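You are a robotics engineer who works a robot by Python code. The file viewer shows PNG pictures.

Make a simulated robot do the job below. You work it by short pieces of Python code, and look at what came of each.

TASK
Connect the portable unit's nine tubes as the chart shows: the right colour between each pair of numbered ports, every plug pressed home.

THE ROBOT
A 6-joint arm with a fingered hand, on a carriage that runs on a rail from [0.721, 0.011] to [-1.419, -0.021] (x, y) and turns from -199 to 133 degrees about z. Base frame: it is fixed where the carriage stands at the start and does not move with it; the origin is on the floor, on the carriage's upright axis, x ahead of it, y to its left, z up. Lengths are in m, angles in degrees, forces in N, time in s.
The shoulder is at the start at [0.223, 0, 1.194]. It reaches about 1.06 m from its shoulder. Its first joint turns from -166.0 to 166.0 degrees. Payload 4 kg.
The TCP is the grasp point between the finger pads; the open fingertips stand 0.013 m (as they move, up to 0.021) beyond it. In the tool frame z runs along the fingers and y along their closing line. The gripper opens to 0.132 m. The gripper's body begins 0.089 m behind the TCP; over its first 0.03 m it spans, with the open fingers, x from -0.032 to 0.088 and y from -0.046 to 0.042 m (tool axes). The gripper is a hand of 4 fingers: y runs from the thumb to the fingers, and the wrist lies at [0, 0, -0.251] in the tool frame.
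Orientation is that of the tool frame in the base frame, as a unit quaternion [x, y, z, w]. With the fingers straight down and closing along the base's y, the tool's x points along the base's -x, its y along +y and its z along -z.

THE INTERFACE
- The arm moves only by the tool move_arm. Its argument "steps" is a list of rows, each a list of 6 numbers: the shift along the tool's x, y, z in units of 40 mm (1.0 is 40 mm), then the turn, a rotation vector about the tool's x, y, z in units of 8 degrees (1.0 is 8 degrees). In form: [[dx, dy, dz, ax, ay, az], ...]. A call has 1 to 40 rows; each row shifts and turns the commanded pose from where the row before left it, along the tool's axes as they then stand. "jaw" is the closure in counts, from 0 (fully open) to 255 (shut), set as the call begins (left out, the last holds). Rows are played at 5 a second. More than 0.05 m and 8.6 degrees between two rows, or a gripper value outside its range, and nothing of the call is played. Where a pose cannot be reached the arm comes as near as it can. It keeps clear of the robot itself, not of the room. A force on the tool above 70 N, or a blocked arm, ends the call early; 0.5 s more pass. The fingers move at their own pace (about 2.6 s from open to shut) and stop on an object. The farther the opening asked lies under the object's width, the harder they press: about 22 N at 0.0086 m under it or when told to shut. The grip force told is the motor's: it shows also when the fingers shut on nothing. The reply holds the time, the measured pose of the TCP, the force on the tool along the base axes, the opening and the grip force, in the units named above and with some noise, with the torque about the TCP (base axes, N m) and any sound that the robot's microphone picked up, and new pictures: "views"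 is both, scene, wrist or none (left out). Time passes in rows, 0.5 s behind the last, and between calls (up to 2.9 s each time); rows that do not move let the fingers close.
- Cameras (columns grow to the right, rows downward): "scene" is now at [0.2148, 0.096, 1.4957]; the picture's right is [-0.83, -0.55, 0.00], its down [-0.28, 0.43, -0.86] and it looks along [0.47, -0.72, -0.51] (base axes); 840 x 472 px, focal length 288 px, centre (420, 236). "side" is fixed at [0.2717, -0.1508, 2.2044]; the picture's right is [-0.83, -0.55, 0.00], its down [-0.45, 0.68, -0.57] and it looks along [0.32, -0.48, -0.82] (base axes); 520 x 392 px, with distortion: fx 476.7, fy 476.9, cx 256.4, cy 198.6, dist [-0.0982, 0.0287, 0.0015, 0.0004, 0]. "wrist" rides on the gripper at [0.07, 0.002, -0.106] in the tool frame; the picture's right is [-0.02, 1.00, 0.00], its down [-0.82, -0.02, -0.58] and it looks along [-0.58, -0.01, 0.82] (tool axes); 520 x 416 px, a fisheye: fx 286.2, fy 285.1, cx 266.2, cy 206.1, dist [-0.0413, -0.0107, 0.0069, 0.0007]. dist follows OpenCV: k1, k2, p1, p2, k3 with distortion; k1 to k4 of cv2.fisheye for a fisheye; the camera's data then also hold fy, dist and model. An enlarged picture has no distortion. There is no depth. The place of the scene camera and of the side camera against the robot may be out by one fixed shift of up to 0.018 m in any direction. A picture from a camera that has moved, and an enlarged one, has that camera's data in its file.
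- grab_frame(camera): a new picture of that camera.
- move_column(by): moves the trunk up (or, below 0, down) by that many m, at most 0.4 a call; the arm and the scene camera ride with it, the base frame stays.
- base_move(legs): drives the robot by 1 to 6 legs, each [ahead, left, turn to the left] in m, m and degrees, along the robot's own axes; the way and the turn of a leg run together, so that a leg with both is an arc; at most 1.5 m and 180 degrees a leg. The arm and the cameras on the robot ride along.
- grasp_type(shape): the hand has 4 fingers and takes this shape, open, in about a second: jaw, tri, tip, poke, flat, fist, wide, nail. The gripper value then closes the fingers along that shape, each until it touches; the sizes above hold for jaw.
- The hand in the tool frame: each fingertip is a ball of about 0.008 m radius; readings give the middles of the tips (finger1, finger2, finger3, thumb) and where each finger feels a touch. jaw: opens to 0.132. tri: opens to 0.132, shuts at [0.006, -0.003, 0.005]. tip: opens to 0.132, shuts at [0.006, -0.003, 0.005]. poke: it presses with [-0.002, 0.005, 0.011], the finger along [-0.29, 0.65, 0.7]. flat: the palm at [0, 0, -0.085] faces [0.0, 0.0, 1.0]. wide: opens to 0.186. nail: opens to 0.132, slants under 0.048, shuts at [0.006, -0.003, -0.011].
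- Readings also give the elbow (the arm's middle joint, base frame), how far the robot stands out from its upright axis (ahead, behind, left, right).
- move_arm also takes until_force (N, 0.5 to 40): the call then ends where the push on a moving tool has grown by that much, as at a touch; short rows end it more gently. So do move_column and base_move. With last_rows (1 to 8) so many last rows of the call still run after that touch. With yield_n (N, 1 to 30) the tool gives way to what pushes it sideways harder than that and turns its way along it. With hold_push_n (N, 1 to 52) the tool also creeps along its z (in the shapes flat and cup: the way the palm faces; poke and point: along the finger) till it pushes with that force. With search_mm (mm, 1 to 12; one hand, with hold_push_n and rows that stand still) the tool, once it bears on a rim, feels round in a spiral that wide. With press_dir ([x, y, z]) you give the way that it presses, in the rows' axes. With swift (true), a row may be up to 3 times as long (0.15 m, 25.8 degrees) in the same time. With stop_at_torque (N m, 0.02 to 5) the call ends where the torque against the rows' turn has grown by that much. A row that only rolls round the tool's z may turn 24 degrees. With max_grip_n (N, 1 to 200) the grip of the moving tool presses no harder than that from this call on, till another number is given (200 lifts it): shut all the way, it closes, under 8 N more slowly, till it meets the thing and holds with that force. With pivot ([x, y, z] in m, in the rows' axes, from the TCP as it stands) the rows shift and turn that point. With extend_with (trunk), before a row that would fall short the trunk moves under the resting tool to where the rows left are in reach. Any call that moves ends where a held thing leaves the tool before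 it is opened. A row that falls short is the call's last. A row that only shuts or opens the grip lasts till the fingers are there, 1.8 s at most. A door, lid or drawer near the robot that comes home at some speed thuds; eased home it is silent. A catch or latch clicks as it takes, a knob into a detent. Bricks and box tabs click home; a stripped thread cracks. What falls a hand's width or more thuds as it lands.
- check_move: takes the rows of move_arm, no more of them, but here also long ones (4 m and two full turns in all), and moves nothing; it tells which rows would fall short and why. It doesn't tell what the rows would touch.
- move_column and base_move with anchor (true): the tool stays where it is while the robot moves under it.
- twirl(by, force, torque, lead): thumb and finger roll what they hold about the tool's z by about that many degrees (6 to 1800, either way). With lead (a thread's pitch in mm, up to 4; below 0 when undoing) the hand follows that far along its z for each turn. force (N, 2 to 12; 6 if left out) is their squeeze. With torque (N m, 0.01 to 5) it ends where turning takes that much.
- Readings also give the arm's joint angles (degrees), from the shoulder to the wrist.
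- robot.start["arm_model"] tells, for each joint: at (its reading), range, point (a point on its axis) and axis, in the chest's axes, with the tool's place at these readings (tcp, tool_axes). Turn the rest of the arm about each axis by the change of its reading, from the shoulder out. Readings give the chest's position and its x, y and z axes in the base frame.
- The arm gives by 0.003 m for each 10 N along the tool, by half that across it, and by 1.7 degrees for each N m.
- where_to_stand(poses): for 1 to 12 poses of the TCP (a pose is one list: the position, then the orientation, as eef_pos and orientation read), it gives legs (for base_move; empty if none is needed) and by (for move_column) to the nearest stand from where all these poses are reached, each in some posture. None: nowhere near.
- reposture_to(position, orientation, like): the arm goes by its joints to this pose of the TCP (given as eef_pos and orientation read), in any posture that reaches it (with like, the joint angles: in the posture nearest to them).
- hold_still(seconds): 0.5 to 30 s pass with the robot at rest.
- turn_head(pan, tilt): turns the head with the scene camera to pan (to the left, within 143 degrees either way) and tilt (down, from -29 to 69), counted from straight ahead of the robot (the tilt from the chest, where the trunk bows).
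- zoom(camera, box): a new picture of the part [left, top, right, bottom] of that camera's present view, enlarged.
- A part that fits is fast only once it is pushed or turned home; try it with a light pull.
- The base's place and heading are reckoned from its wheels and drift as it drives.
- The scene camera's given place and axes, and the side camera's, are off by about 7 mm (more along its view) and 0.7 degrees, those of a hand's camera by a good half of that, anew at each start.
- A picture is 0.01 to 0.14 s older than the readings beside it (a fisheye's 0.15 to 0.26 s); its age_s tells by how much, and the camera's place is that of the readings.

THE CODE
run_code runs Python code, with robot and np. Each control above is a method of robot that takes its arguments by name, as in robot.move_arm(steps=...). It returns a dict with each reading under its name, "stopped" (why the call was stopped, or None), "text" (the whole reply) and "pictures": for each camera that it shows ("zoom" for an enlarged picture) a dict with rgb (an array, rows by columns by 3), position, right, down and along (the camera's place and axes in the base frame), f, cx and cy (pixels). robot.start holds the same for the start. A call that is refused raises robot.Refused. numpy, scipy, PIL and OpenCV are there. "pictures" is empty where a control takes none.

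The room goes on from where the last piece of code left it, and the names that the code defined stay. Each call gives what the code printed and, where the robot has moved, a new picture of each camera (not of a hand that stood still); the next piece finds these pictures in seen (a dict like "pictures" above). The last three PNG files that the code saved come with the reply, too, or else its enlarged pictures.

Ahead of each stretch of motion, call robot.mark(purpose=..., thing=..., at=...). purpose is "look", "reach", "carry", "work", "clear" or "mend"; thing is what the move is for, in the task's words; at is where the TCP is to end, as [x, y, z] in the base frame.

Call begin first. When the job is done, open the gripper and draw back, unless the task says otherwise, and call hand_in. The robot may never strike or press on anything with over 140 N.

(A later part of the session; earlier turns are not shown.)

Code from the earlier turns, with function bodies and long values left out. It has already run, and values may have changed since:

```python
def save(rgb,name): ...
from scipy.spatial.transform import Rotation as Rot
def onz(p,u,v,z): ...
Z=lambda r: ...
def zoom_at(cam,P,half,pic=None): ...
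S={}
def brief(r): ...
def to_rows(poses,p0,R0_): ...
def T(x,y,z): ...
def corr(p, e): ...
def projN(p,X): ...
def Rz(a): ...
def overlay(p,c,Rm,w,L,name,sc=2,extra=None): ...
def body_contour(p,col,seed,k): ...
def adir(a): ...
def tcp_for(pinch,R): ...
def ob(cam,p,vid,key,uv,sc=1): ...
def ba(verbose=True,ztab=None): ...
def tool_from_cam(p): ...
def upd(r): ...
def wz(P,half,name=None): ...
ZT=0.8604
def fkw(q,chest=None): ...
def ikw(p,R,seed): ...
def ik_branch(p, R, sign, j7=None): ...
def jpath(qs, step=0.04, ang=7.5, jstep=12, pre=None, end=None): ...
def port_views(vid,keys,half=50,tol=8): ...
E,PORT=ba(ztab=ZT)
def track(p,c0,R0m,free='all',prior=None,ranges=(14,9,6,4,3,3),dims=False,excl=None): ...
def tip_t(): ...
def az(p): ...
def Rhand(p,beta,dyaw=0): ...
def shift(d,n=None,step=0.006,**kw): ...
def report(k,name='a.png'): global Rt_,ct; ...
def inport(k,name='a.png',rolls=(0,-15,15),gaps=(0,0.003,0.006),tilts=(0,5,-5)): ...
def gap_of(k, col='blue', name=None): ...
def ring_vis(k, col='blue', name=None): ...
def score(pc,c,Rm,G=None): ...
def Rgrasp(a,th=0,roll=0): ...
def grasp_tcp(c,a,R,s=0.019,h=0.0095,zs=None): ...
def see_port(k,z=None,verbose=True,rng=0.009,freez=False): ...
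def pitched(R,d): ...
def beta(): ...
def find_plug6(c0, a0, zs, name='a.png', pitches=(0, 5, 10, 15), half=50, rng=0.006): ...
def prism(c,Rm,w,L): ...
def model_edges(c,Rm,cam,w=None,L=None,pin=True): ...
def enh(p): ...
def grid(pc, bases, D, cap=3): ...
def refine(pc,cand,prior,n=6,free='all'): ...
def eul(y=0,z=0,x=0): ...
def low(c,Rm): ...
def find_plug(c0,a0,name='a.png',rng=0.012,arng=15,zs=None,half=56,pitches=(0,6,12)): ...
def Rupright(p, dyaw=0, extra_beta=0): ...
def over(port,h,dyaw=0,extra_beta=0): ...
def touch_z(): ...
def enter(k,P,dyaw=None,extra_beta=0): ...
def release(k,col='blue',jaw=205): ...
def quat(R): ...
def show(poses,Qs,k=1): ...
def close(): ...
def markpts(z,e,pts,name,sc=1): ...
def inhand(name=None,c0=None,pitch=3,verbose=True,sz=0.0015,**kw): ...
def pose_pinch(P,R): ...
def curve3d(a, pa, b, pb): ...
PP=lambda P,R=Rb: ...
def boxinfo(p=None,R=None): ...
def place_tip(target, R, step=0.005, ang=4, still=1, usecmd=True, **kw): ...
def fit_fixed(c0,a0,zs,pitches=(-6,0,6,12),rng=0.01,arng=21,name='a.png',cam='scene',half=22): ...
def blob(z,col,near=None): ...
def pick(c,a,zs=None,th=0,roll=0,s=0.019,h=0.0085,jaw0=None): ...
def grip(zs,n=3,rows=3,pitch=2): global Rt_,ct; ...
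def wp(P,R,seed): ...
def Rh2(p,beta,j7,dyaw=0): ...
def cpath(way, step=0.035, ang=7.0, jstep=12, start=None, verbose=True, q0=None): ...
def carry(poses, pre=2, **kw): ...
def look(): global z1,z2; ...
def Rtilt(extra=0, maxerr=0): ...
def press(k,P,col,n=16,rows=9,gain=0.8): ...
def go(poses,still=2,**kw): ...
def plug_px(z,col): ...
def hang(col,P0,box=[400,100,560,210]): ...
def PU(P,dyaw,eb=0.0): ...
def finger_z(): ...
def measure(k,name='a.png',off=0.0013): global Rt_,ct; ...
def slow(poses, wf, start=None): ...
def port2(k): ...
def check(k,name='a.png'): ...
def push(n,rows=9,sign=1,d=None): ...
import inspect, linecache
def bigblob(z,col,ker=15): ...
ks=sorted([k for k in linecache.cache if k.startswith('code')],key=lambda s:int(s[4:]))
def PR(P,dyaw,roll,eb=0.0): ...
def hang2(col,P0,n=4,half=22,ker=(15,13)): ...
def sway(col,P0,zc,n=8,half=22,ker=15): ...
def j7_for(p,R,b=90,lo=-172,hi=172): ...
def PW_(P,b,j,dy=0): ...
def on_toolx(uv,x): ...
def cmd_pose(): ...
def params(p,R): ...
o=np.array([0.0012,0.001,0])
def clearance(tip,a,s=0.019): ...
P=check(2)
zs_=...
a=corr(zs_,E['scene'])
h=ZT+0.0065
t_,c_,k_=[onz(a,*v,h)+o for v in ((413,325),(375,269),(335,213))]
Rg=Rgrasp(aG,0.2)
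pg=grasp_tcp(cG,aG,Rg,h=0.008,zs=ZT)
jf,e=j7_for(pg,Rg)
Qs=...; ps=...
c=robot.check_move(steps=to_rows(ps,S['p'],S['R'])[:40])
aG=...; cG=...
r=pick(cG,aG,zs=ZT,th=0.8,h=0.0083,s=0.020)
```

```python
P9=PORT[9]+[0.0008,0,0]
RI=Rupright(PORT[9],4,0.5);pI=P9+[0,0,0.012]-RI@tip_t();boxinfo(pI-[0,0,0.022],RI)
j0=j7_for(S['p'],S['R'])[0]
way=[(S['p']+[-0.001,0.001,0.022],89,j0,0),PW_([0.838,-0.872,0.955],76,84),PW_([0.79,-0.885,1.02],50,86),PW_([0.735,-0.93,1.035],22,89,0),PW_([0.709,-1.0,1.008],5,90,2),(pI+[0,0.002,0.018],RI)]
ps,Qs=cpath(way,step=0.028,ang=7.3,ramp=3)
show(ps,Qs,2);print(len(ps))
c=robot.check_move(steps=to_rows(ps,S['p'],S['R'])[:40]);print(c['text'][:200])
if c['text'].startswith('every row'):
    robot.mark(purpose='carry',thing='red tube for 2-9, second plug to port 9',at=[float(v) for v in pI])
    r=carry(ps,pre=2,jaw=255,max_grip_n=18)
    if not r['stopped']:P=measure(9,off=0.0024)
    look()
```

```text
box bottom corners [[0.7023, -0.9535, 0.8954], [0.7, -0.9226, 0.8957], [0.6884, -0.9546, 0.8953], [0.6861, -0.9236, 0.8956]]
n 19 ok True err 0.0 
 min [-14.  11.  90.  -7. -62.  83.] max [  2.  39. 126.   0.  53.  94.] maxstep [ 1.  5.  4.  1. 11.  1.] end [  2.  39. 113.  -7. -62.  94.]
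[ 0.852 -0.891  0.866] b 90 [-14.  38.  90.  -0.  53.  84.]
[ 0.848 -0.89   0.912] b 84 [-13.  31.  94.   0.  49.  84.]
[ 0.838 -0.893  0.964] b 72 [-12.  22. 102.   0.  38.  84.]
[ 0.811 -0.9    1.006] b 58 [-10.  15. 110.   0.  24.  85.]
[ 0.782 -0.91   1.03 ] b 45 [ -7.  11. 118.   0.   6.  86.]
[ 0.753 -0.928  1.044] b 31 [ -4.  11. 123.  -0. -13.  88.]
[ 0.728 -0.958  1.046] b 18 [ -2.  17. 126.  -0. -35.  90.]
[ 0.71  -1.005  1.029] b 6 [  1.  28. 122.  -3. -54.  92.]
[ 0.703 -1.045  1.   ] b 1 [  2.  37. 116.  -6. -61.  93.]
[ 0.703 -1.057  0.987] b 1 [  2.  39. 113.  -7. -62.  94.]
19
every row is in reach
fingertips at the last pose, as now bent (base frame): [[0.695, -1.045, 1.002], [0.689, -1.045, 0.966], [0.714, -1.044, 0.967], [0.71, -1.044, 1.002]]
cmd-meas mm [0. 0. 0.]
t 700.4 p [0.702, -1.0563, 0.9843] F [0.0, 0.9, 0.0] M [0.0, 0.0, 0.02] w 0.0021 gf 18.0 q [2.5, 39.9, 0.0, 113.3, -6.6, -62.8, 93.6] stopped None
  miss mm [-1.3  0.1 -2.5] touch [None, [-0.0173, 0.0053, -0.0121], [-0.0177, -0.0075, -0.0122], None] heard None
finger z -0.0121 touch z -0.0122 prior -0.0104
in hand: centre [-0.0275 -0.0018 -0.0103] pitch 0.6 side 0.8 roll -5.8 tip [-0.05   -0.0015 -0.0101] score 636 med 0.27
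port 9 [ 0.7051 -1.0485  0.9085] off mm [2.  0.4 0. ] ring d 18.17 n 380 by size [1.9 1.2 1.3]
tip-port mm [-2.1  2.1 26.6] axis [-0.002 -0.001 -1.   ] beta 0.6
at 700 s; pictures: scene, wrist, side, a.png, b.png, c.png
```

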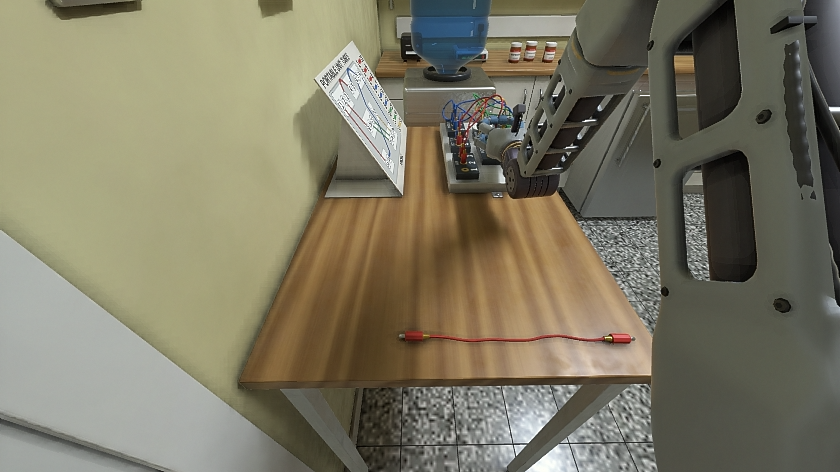

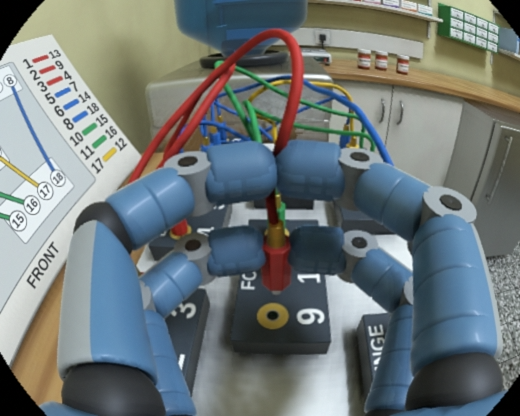

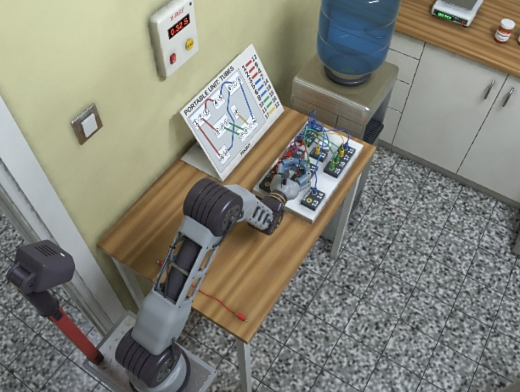

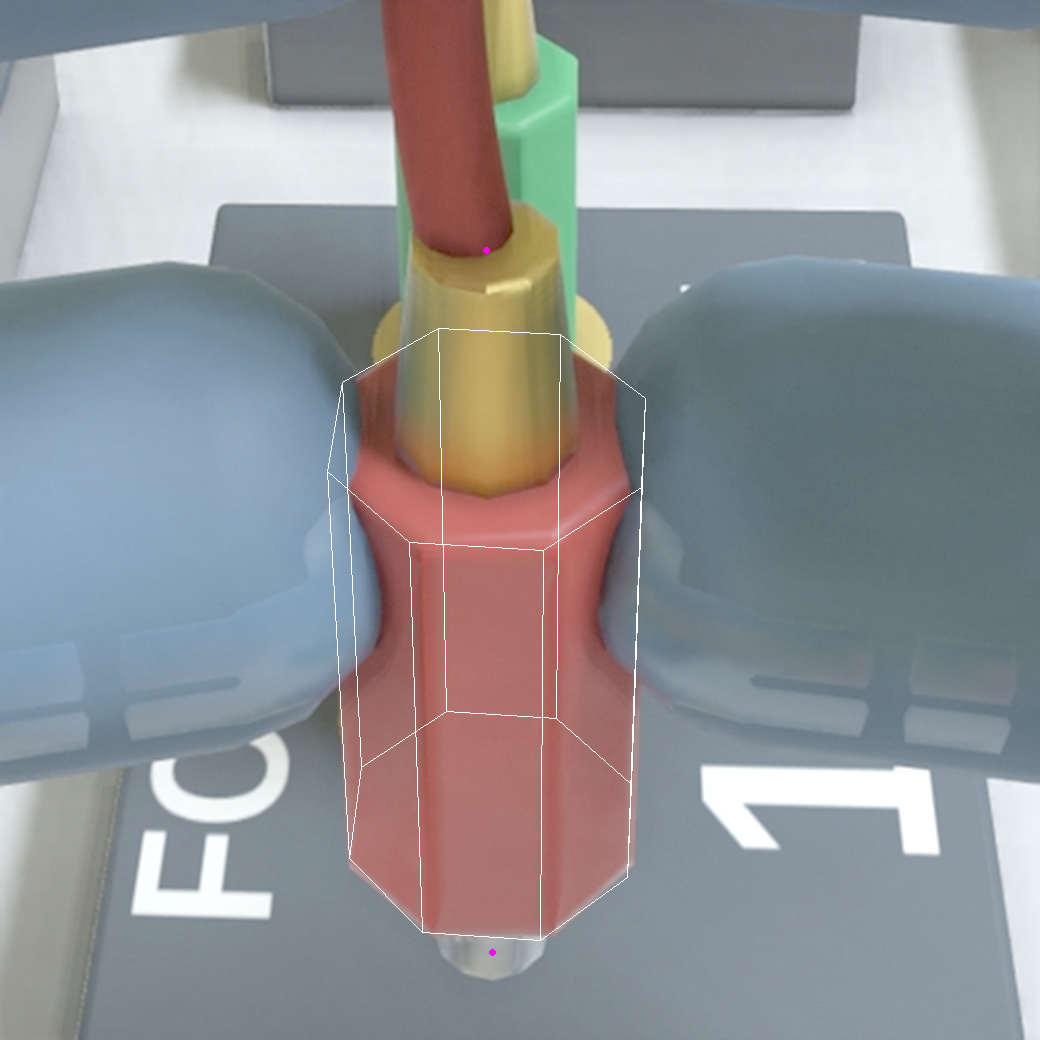

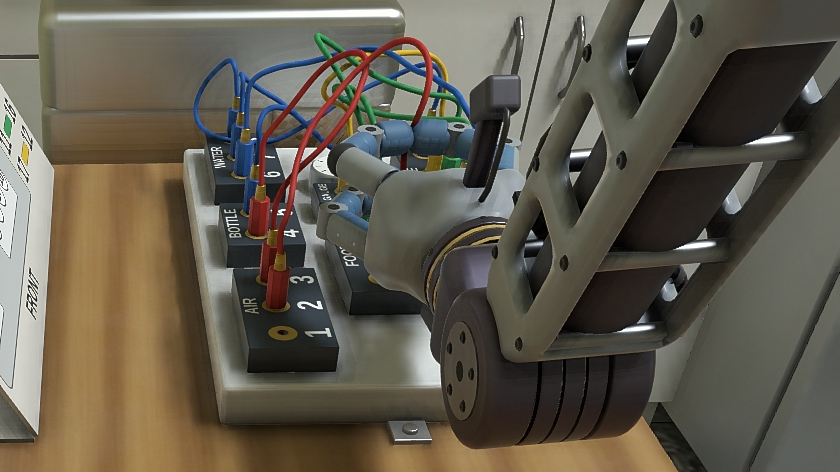

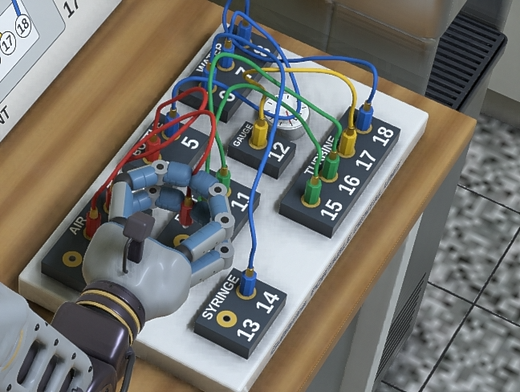

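```python
r=place_tip(P+[0,0,0.002],Rtilt(0.7),step=0.008,still=2)
P=check(9);print(r.get('touch'));boxinfo();look()
```

```text
t 701.9 p [0.7037, -1.0582, 0.9603] F [-0.1, 0.3, -0.2] M [0.03, 0.0, -0.02] w 0.0021 gf 18.3 q [2.2, 42.4, 0.0, 112.7, -6.2, -63.8, 93.3] stopped None
  miss mm [-0.8  0.5 -1.5] deg [0.14 0.12 0.  ]
port 9 [ 0.7036 -1.0476  0.9085] off mm [0.5 1.2 0. ] ring d 18.01 n 316 by size [0.5 1.3 0.1]
tip-port mm [ 0.6 -0.3  0.5] ahead 0.3 left 0.5 axis [-0.003  0.015 -1.   ] beta 1.4
[None, [-0.0183, 0.0061, -0.0128], [-0.0177, -0.0075, -0.0118], None]
box bottom corners [[0.703, -0.9528, 0.9085], [0.7008, -0.9219, 0.9093], [0.689, -0.9538, 0.9084], [0.6869, -0.9228, 0.9091]]
at 702 s; pictures: scene, wrist, side, a.png, b.png, c.png
```

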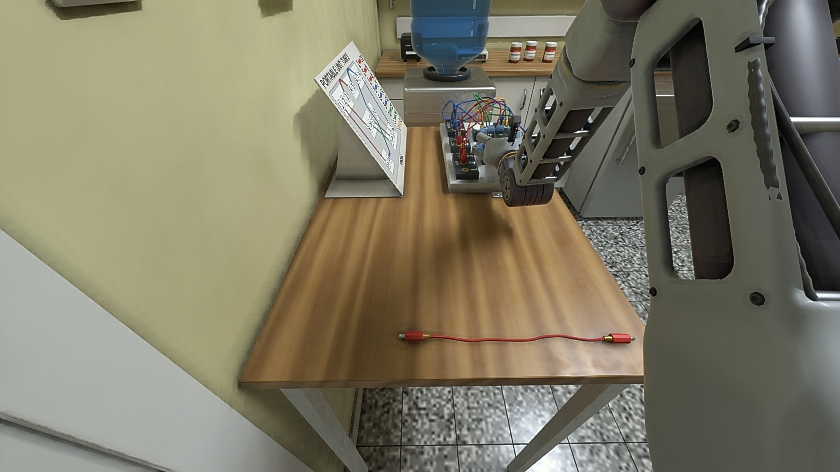

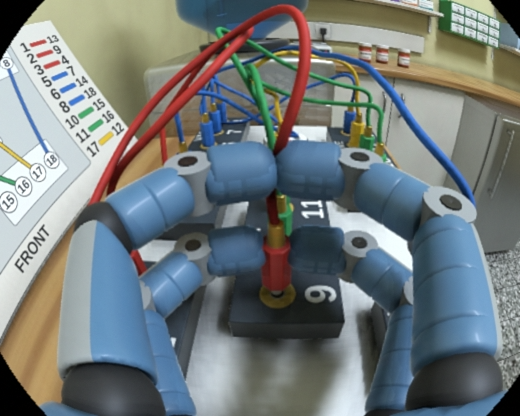

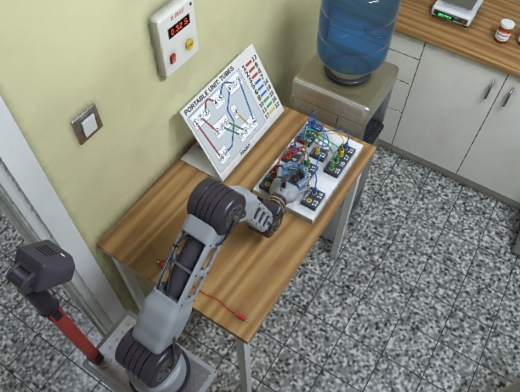

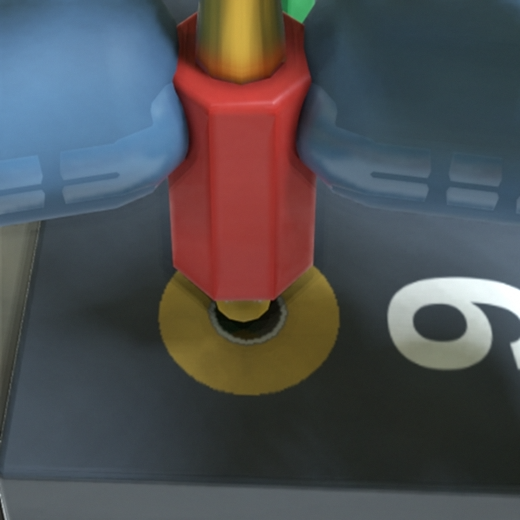

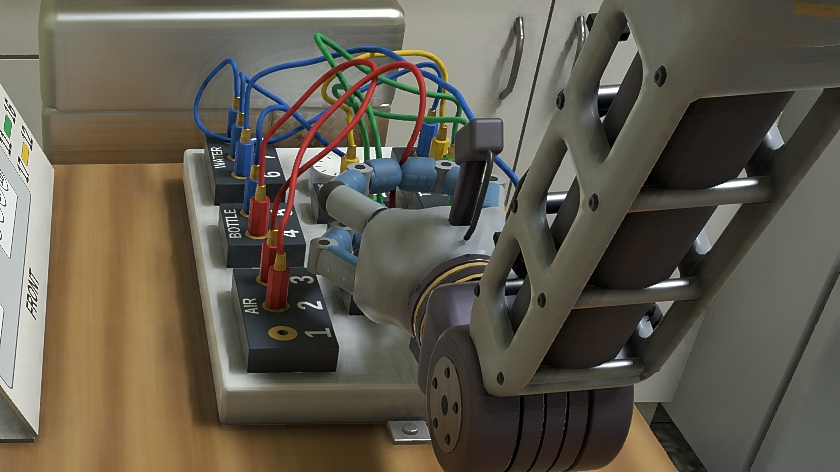

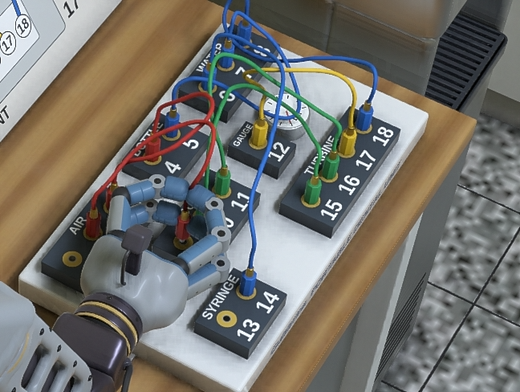

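```python
r=press(9,P,'red',gain=0.7);print(r.get('heard'))
if r.get('heard')=='snap':
    release(9,'red',jaw=217);print(S['r'].get('touch'))
    tC=Z(robot.zoom(camera='scene',box=[380,305,460,365]));save(tC['rgb'],'b.png')
    tD=Z(robot.zoom(camera='scene',box=[580,305,660,365]));save(tD['rgb'],'c.png')
```

```text
t 703.9 p [0.7041, -1.0607, 0.9457] F [0.2, -0.7, 15.0] M [0.16, 0.0, -0.02] w 0.0021 gf 18.0 q [2.2, 44.4, 0.0, 112.3, -6.2, -65.7, 93.1] stopped None
  mean [-0.13, -0.39, 9.97] heard snap
tip-port mm [  1.8  -1.2 -13.1] [None, [-0.0173, 0.0058, -0.0118], [-0.0181, -0.0075, -0.0122], None]
snap
spring mm [-0.2 -1.3  7.2]
t 704.4 p [0.7044, -1.0598, 0.9475] F [-0.4, -0.3, 6.0] M [0.04, -0.01, 0.01] w 0.0021 gf 18.1 q [2.2, 44.1, 0.0, 112.2, -6.2, -65.1, 93.2] stopped None
  moved mm [0.9 0.1 1.1] asked [-0.1 -0.7  5.7]
t 706.2 p [0.7043, -1.0599, 0.9475] F [0.9, 0.0, 0.3] M [-0.02, 0.0, 0.02] w 0.0197 gf 0.0 q [2.2, 44.0, 0.0, 112.3, -6.2, -64.9, 93.2] stopped None
heard None
ring showing mm 3.27 [2.9 3.2 3.3 3.2 3.1 3.4 4.1]
None
at 706 s; pictures: scene, wrist, side, a.png, b.png, c.png
```

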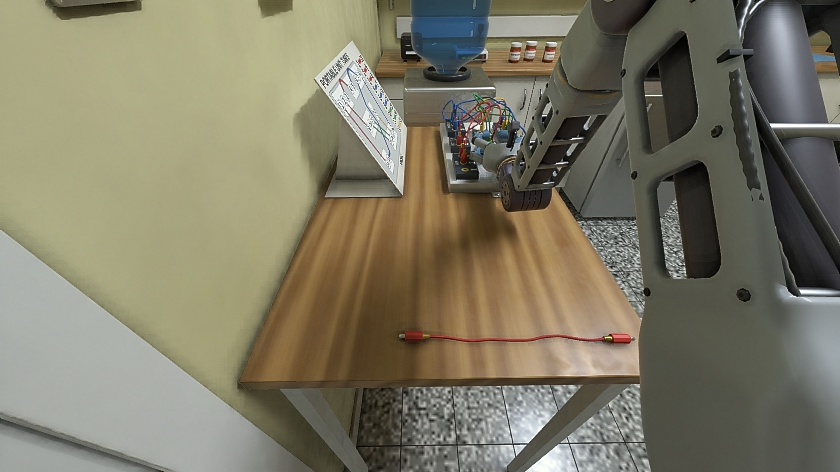

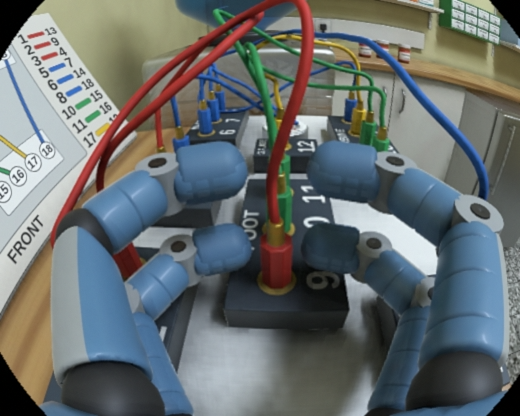

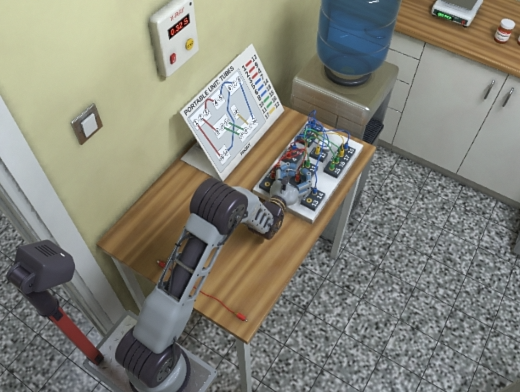

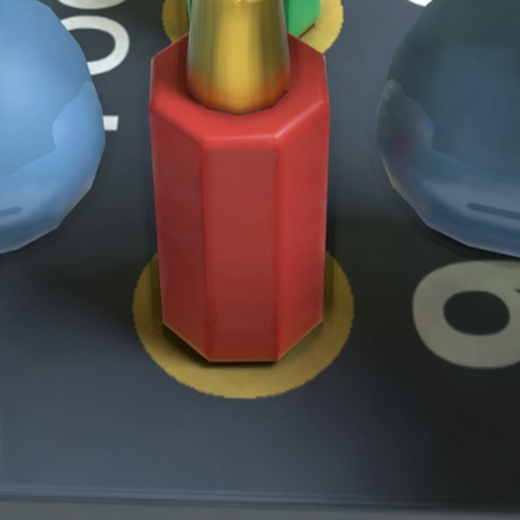

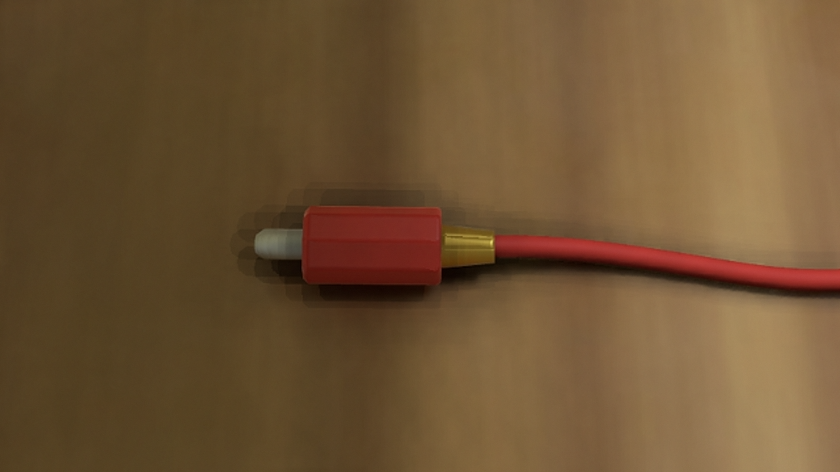

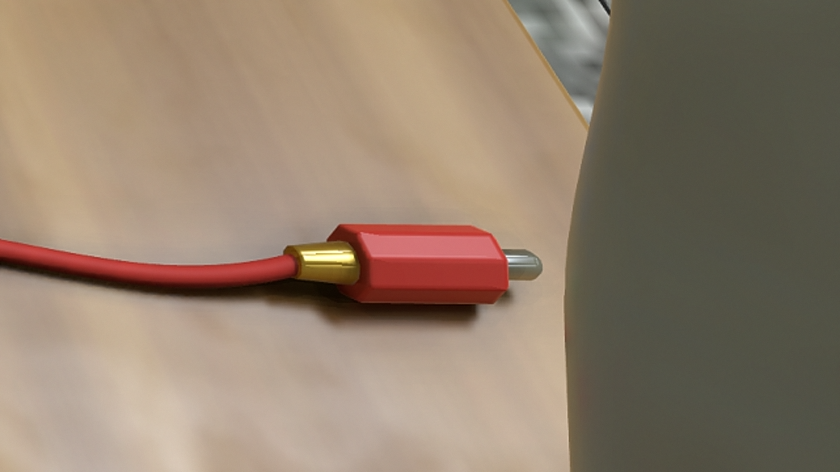

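```python
a=corr(tD,E['scene']);h=ZT+0.0065
t_,c_,k_=[onz(a,*v,h)+o for v in ((543,264),(421,264),(292,262))]
cG=c_;aG=np.degrees(np.arctan2(*(t_-k_)[1::-1]))%360;print('near',t_,c_,k_,aG)
a=corr(tC,E['scene']);t2,c2_,k2=[onz(a,*v,h)+o for v in ((255,244),(372,246),(495,246))];print('far',c2_,np.degrees(np.arctan2(*(t2-k2)[1::-1])))
for roll in (0,-1.5,1.5):
    Rg=Rgrasp(aG,0.2,roll);pg=grasp_tcp(cG,aG,Rg,h=0.008,zs=ZT);jf,e=j7_for(pg,Rg);print(roll,pg,jf,e,(pg+Rg@[0,0,-0.251]).round(3))
    ps,Qs=cpath([(T(0.008,0,-0.04),S['R']),([0.70,-0.94,1.01],12,86,0),([0.68,-0.80,1.04],48,48,0),([0.645,-0.65,1.0],78,2,0),(pg+[0,-0.004,0.075],89,jf,0),(pg+[0,0,0.04],Rg),(pg,Rg)],step=0.045,ang=7.8)
    c=robot.check_move(steps=to_rows(ps,S['p'],S['R'])[:40]);print(c['text'][:260])
show(ps,Qs,2)
```

```text
near [ 0.5686 -0.5507  0.8669] [ 0.5915 -0.5505  0.8669] [ 0.6155 -0.5508  0.8669] 179.8216952882829
far [ 0.8972 -0.5525  0.8669] -0.20254123468719223
0 [ 0.616  -0.5521  0.8573] -18.000000000008754 0.2008070832604316 [ 0.617 -0.552  1.108]
n 23 ok False err 0.0 
 min [  1. -10. 112.  -7. -69. -18.] max [ 19.  44. 150.   0.  46.  93.] maxstep [ 4.  9.  7.  4. 11.  8.] end [ 19.   3. 150.  -0.  27. -17.]
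would fall short: row 21, 22, 23 (row 21: joint 3 at its end (1 is at the shoulder); short by 0.012 m and 0.0 degrees; the last pose is in reach with the trunk moved by -0.1 m; with extend_with the robot looks for a place from which the rows are in reach)
fing
-1.5 [ 0.616  -0.5518  0.8573] -18.000000000008754 1.5132764651992825 [ 0.617 -0.558  1.108]
n 23 ok False err 0.0 
 min [  1. -11. 112.  -7. -69. -17.] max [ 18.  44. 149.   0.  45.  93.] maxstep [ 4.  9.  7.  4. 11.  8.] end [ 18.   3. 149.  -1.  29. -16.]
would fall short: row 22, 23 (row 22: joint 3 at its end (1 is at the shoulder); short by 0.033 m and 0.0 degrees; the last pose is in reach with the trunk moved by -0.1 m; with extend_with the robot looks for a place from which the rows are in reach)
fingerti
1.5 [ 0.616  -0.5524  0.8574] -18.000000000008754 1.5137924984450948 [ 0.617 -0.546  1.108]
n 23 ok False err 0.0 
 min [  1. -10. 112.  -7. -69. -19.] max [ 19.  44. 151.   1.  46.  93.] maxstep [ 4.  9.  7.  4. 11.  8.] end [ 19.   2. 151.   1.  25. -19.]
would fall short: row 21, 22, 23 (row 21: joint 3 at its end (1 is at the shoulder); short by 0.017 m and 0.0 degrees; the last pose is in reach with the trunk moved by -0.1 m; with extend_with the robot looks for a place from which the rows are in reach)
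fing
[ 0.702 -1.048  0.949] b 1 [  2.  43. 114.  -7. -66.  93.]
[ 0.7   -0.982  0.981] b 5 [  2.  33. 127.  -4. -65.  91.]
[ 0.699 -0.914  1.018] b 17 [  1.  16. 134.  -0. -43.  82.]
[ 0.694 -0.871  1.031] b 28 [  1.   6. 135.  -0. -23.  72.]
[ 0.687 -0.836  1.038] b 39 [  2.   0. 134.  -0.  -6.  60.]
[ 0.68  -0.798  1.04 ] b 48 [  3.  -4. 132.   0.  10.  47.]
[ 0.671 -0.757  1.036] b 58 [  4.  -6. 131.   0.  23.  34.]
[ 0.662 -0.714  1.024] b 67 [  6.  -8. 131.   0.  33.  21.]
[ 0.649 -0.664  1.005] b 76 [  9.  -9. 133.   0.  41.   6.]
[ 0.627 -0.594  0.973] b 85 [ 14. -10. 139.   0.  46. -11.]
[ 0.616 -0.552  0.902] b 89 [ 19.  -5. 148.   0.  35. -19.]
[ 0.616 -0.552  0.857] b 88 [ 19.   2. 151.   1.  25. -19.]
at 706 s; pictures: scene, wrist, side
```

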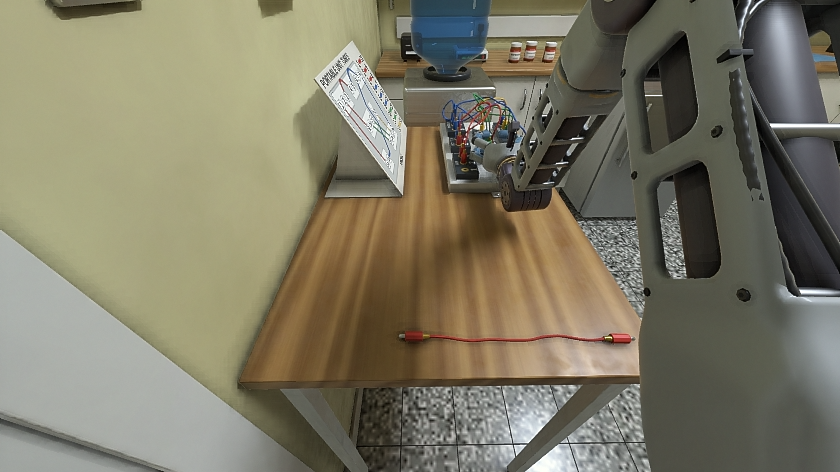

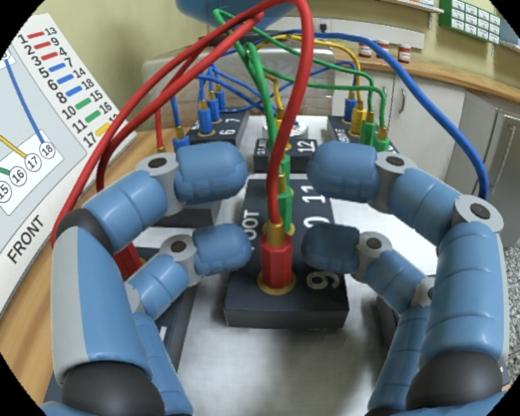

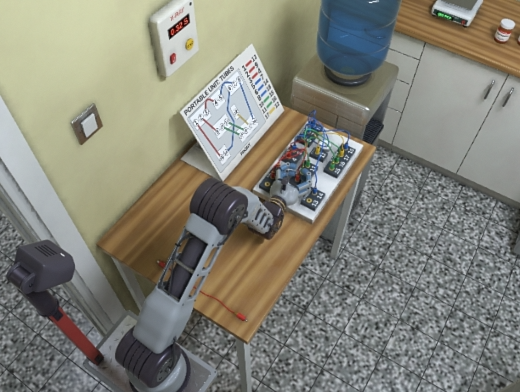

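```python
print(robot.start.get('chest position'),robot.start.get('chest axes'));print(S['r']['text'][:1500])
Rg=Rgrasp(aG,0.2);pg=grasp_tcp(cG,aG,Rg,h=0.008,zs=ZT)
q=lambda p,R:[float(v) for v in np.r_[p,Rot.from_matrix(R).as_quat()]]
R1=Rupright(PORT[1],20,0);R13=Rupright(PORT[13],20,0)
print(robot.where_to_stand(poses=[q(pg,Rg),q(PORT[1]+[0,0,0.036],R1),q(PORT[13]+[0,0,0.036],R13)])['text'][:400])
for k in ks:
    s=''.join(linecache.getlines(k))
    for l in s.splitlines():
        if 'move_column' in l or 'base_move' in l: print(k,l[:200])
```

```text
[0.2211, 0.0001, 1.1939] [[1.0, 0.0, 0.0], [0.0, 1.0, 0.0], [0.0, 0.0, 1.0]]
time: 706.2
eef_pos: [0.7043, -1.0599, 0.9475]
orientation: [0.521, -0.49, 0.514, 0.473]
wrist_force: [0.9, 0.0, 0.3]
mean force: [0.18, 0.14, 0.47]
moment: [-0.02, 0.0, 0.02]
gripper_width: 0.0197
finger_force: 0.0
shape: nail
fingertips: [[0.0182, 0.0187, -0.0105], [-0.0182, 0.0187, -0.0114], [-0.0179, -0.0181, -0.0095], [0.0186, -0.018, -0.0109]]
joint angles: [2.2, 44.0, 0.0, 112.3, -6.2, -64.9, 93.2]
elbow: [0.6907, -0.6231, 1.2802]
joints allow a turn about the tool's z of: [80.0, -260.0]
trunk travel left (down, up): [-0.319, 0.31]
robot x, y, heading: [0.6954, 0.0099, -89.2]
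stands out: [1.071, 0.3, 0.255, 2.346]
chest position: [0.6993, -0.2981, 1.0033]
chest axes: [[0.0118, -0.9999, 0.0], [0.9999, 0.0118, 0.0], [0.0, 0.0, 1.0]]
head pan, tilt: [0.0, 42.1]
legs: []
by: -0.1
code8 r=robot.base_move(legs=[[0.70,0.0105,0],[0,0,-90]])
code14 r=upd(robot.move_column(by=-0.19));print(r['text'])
at 706 s; pictures: scene, wrist, side
```

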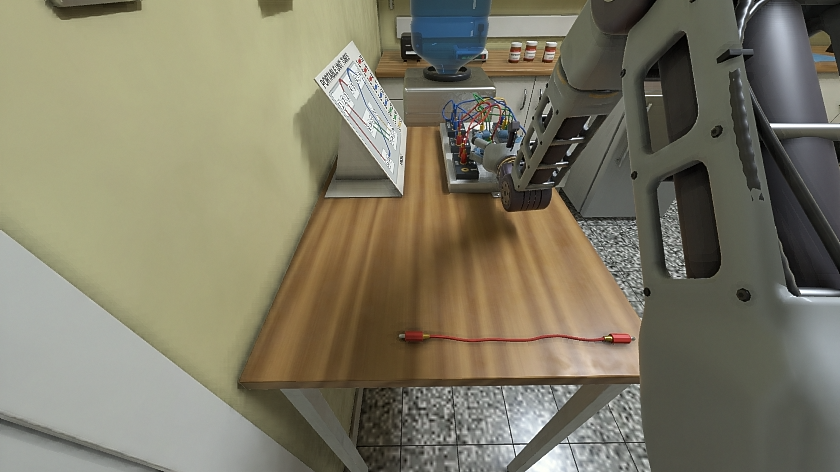

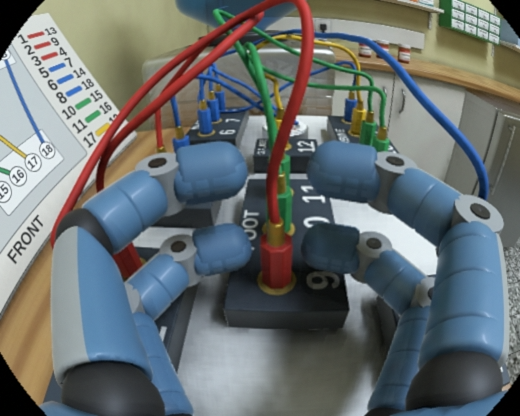

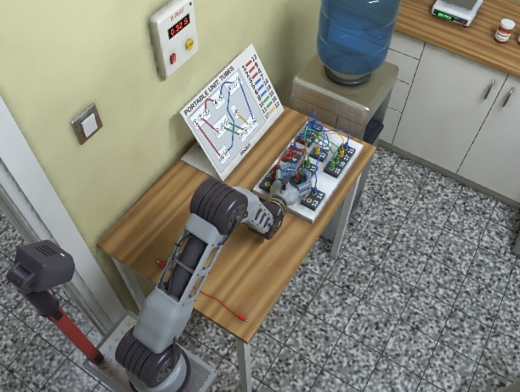

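```python
robot.mark(purpose='clear',thing='red plug in port 9',at=[float(v) for v in T(0.012,0,-0.085)])
ps=[(T(0.001,0,-0.010),S['R']),(T(0.004,0,-0.032),S['R']),(T(0.008,0,-0.060),S['R']),(T(0.012,0,-0.085),S['R'])]
r=go(ps,still=0)
robot.mark(purpose='reach',thing='red tube for 1-13, first plug',at=[float(v) for v in pg])
r=upd(robot.move_column(by=0.15));brief(r);print(r['chest position'],r['chest axes'],r['stopped']);look()
```

```text
from commanded pose [ 1.6  2.4 -3. ]
t 707.5 p [0.6949, -0.979, 0.9613] F [0.7, -1.0, 0.4] M [-0.01, 0.0, -0.01] w 0.0197 gf 0.0 q [3.7, 37.0, 0.0, 126.9, -7.5, -72.5, 92.7] stopped None
  miss mm [-2.1 -1.1  0.5] deg [ 0.22 -0.13 -0.06]
t 709.8 p [0.6961, -0.9775, 1.1105] F [0.1, 0.2, 0.1] M [-0.01, -0.02, 0.0] w 0.0197 gf 0.1 q [3.1, 40.7, 0.0, 116.7, -7.2, -66.1, 93.4] stopped None
[0.6992, -0.24, 1.1548] [[0.0118, -0.9999, 0.0001], [0.9999, 0.0118, 0.0], [0.0, 0.0001, 1.0]] None
at 710 s; pictures: scene, wrist, side, b.png, c.png
```

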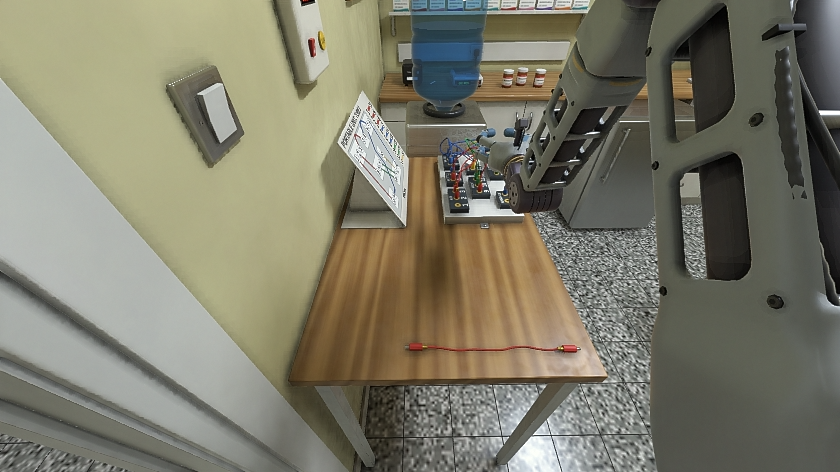

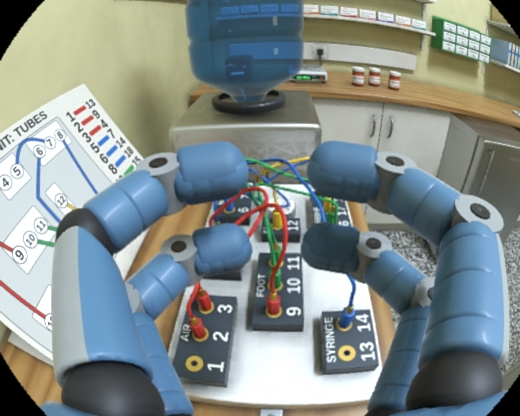

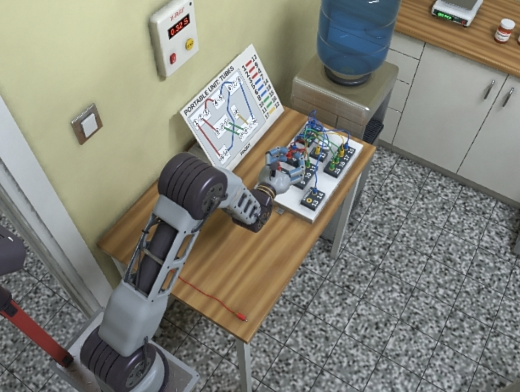

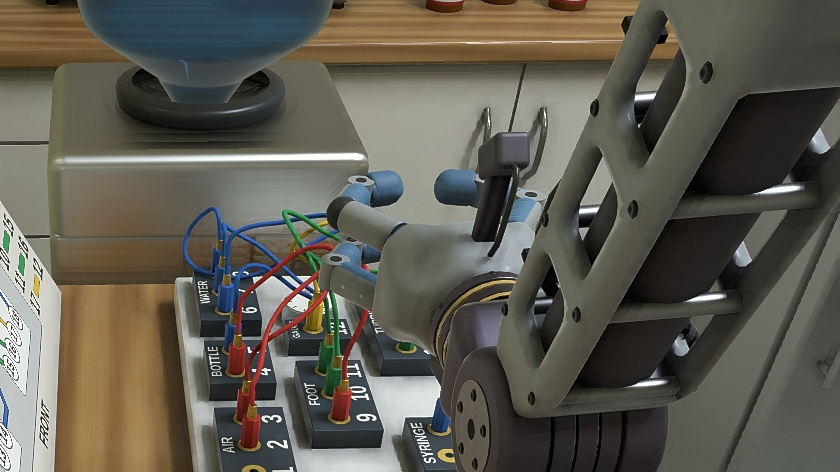

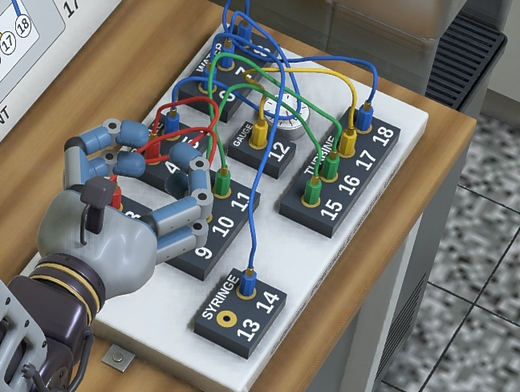

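```python
print(params(S['p'],S['R']),az(S['p']))
Rg=Rgrasp(aG,0.2);pg=grasp_tcp(cG,aG,Rg,h=0.008,zs=ZT);jf,e=j7_for(pg,Rg);print(pg,jf,e)
ps,Qs=cpath([([0.69,-0.90,1.10],17,76,0),([0.675,-0.785,1.065],48,42,0),([0.645,-0.65,1.005],77,4,0),(pg+[0,-0.004,0.075],89,jf+1,0),(pg+[0,0,0.04],90,jf,0)],step=0.045,ang=7.8)
show(ps,Qs,2);print(len(ps))
c=robot.check_move(steps=to_rows(ps+[(pg,Rg)],S['p'],S['R'])[:40]);print(c['text'][:260])
if c['text'].startswith('every row'):
    r=go(ps,jaw=214)
    cG,aG=find_plug(cG,aG,'a.png',rng=0.009,arng=9,zs=ZT,pitches=(0,6))
```

```text
(np.float64(1.6385026133946625), np.float64(90.74026766408849), np.float64(4.406456356429544)) 89.69157999721654
[ 0.616  -0.5521  0.8573] -14.800000000008936 0.20580000977410007
n 20 ok True err 0.0 
 min [  2.  13. 117.  -7. -66. -15.] max [ 16.  41. 145.   0.  17.  93.] maxstep [3. 5. 4. 3. 7. 7.] end [ 16.  27. 145.  -0.   9. -15.]
[ 0.695 -0.969  1.109] b 3 [  3.  40. 118.  -6. -65.  92.]
[ 0.692 -0.92   1.103] b 13 [  2.  32. 126.  -1. -56.  81.]
[ 0.687 -0.873  1.094] b 24 [  2.  25. 131.  -0. -43.  69.]
[ 0.683 -0.835  1.083] b 34 [  2.  20. 133.  -0. -28.  58.]
[ 0.677 -0.798  1.07 ] b 45 [  3.  16. 134.  -0. -15.  46.]
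[ 0.67  -0.757  1.055] b 55 [  4.  14. 134.  -0.  -3.  34.]
[ 0.661 -0.713  1.037] b 65 [  5.  13. 135.   0.   8.  21.]
[ 0.648 -0.662  1.011] b 75 [  8.  13. 137.   0.  15.   7.]
[ 0.626 -0.59   0.971] b 85 [ 12.  15. 142.  -0.  17.  -8.]
[ 0.616 -0.553  0.911] b 90 [ 16.  25. 145.  -0.  11. -15.]
20
every row is in reach
fingertips at the last pose, as now bent (base frame): [[0.634, -0.57, 0.867], [0.598, -0.57, 0.867], [0.598, -0.534, 0.866], [0.635, -0.534, 0.867]]
t 714.3 p [0.6146, -0.5543, 0.8943] F [-0.7, -0.4, 0.0] M [-0.01, 0.02, -0.01] w 0.0208 gf 0.1 q [15.6, 27.2, 0.0, 144.3, -0.2, 8.2, -14.9] stopped None
  miss mm [-2.3 -2.  -2.1] deg [-0.33  0.2   0.2 ]
plug at [ 0.5948 -0.551   0.8681] a 179.6 pin down 5.9 score 577 med 0.41 in tool [-0.0188 -0.0032  0.0272]
at 714 s; pictures: scene, wrist, side, a.png
```

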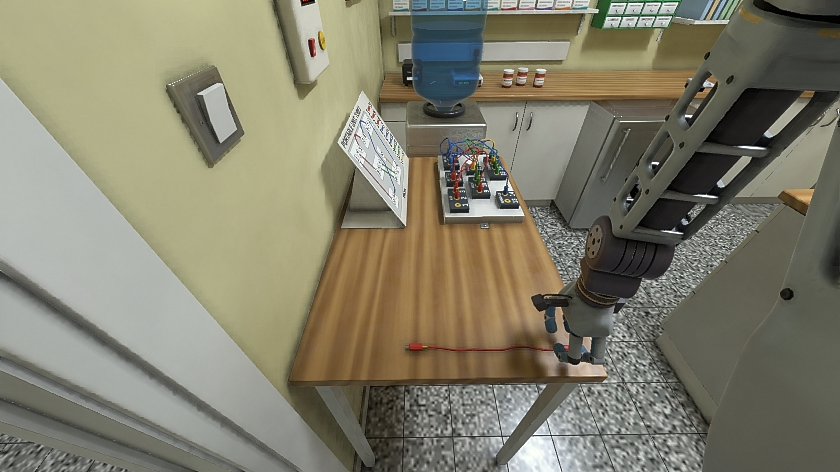

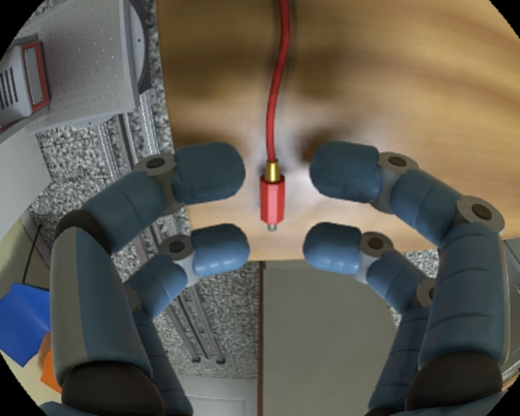

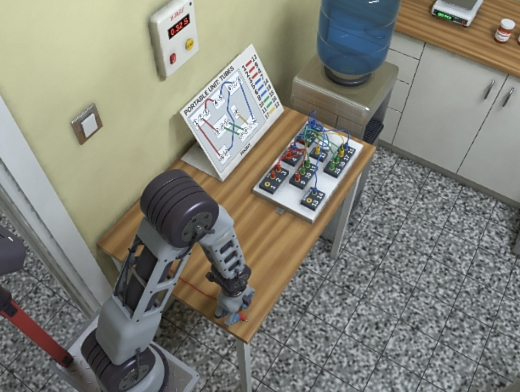

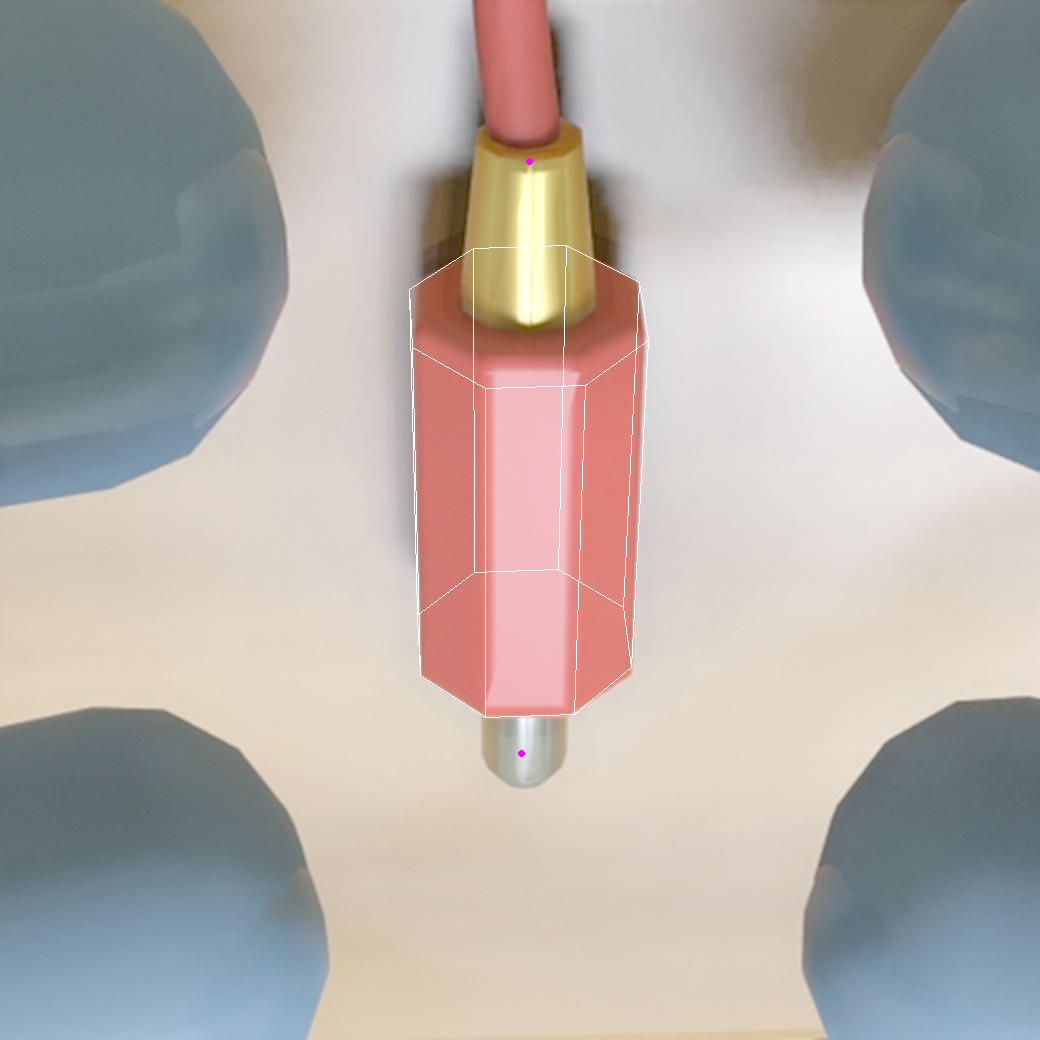

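```python
import inspect
z0=robot.grab_frame(camera='scene')['pictures']['scene']
save(z0['rgb'],'a.png')
z1=Z(robot.zoom(camera='scene',box=[380,110,620,270]));save(z1['rgb'],'b.png')
z2=Z(robot.zoom(camera='side',box=[200,60,400,220]));save(z2['rgb'],'c.png')
```

```text
at 714 s; pictures: a.png, b.png, c.png
```

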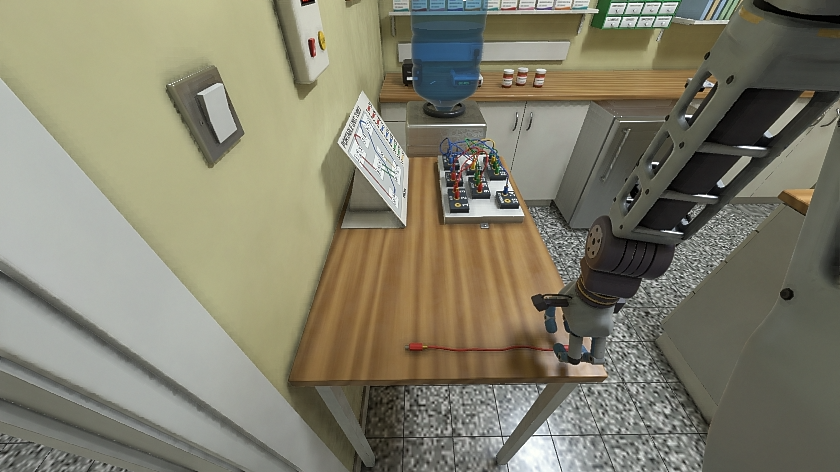

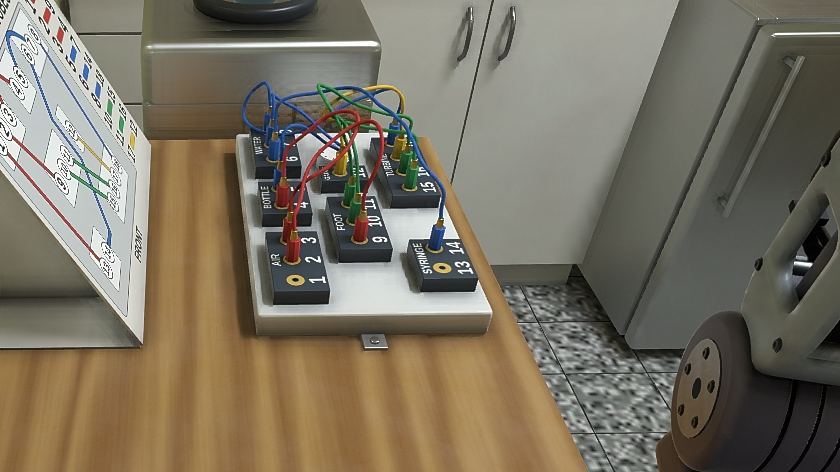

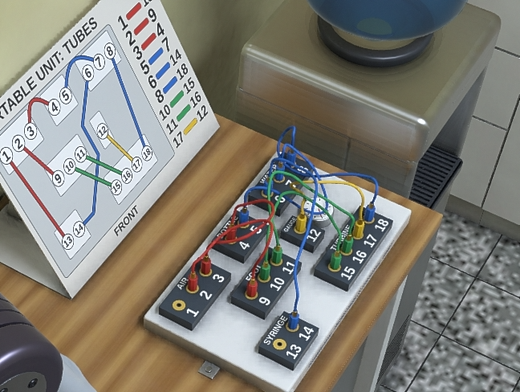

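```python
robot.mark(purpose='reach',thing='plug of the last red tube',at=[float(v) for v in grasp_tcp(cG,aG,Rgrasp(aG,0.5),h=0.008,zs=ZT)])
r=pick(cG,aG,zs=ZT,th=0.5,h=0.008,s=0.019)
grip(ZT,n=3,rows=2,pitch=0)
```

```text
t 715.8 p [0.6206, -0.5499, 0.8581] F [0.0, 0.3, 0.0] M [0.01, 0.02, 0.03] w 0.0208 gf 0.0 q [14.6, 33.8, 0.0, 144.3, -2.3, 2.0, -11.3] stopped None
  miss mm [ 1.  -0.2  1.1] deg [ 0.09 -0.44 -0.01]
pinch height 0.009 plug in tool [-0.0254 -0.0017 -0.0097] None
t 716.5 p [0.6218, -0.5518, 0.8577] F [0.5, 0.0, 1.7] M [-0.02, 0.05, -0.01] w 0.0212 gf 0.0 q [14.6, 34.0, 0.0, 144.3, -3.3, 1.9, -10.2] stopped None
pinch height 0.0087 [[0.0187, 0.0172, -0.0028], [-0.0178, 0.0172, -0.003], [-0.0176, -0.0161, -0.0035], None]
t 718.6 p [0.6218, -0.5516, 0.8579] F [-0.2, -1.6, 3.1] M [0.01, -0.05, 0.01] w 0.0028 gf 5.1 q [14.6, 33.9, 0.0, 144.3, -3.1, 1.9, -10.4] stopped None
pinch height 0.0088 [[0.0183, 0.0064, -0.0108], [-0.0184, 0.0135, -0.0106], [-0.0182, -0.0131, -0.0112], [0.019, -0.0082, -0.0097]] [[0.0178, 0.0056, -0.0029], [-0.0187, 0.0064, -0.0108], [-0.018, -0.0069, -0.0107], [0.0161, -0.0056, -0.0034]]
in hand: centre [-0.0277 -0.0018 -0.0091] pitch -1.9 side -0.0 roll 3.7 tip [-0.0502 -0.0018 -0.0099] score 671 med 0.32
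touch z -0.010614999999999998
at 719 s; pictures: scene, wrist, side, a.png
```

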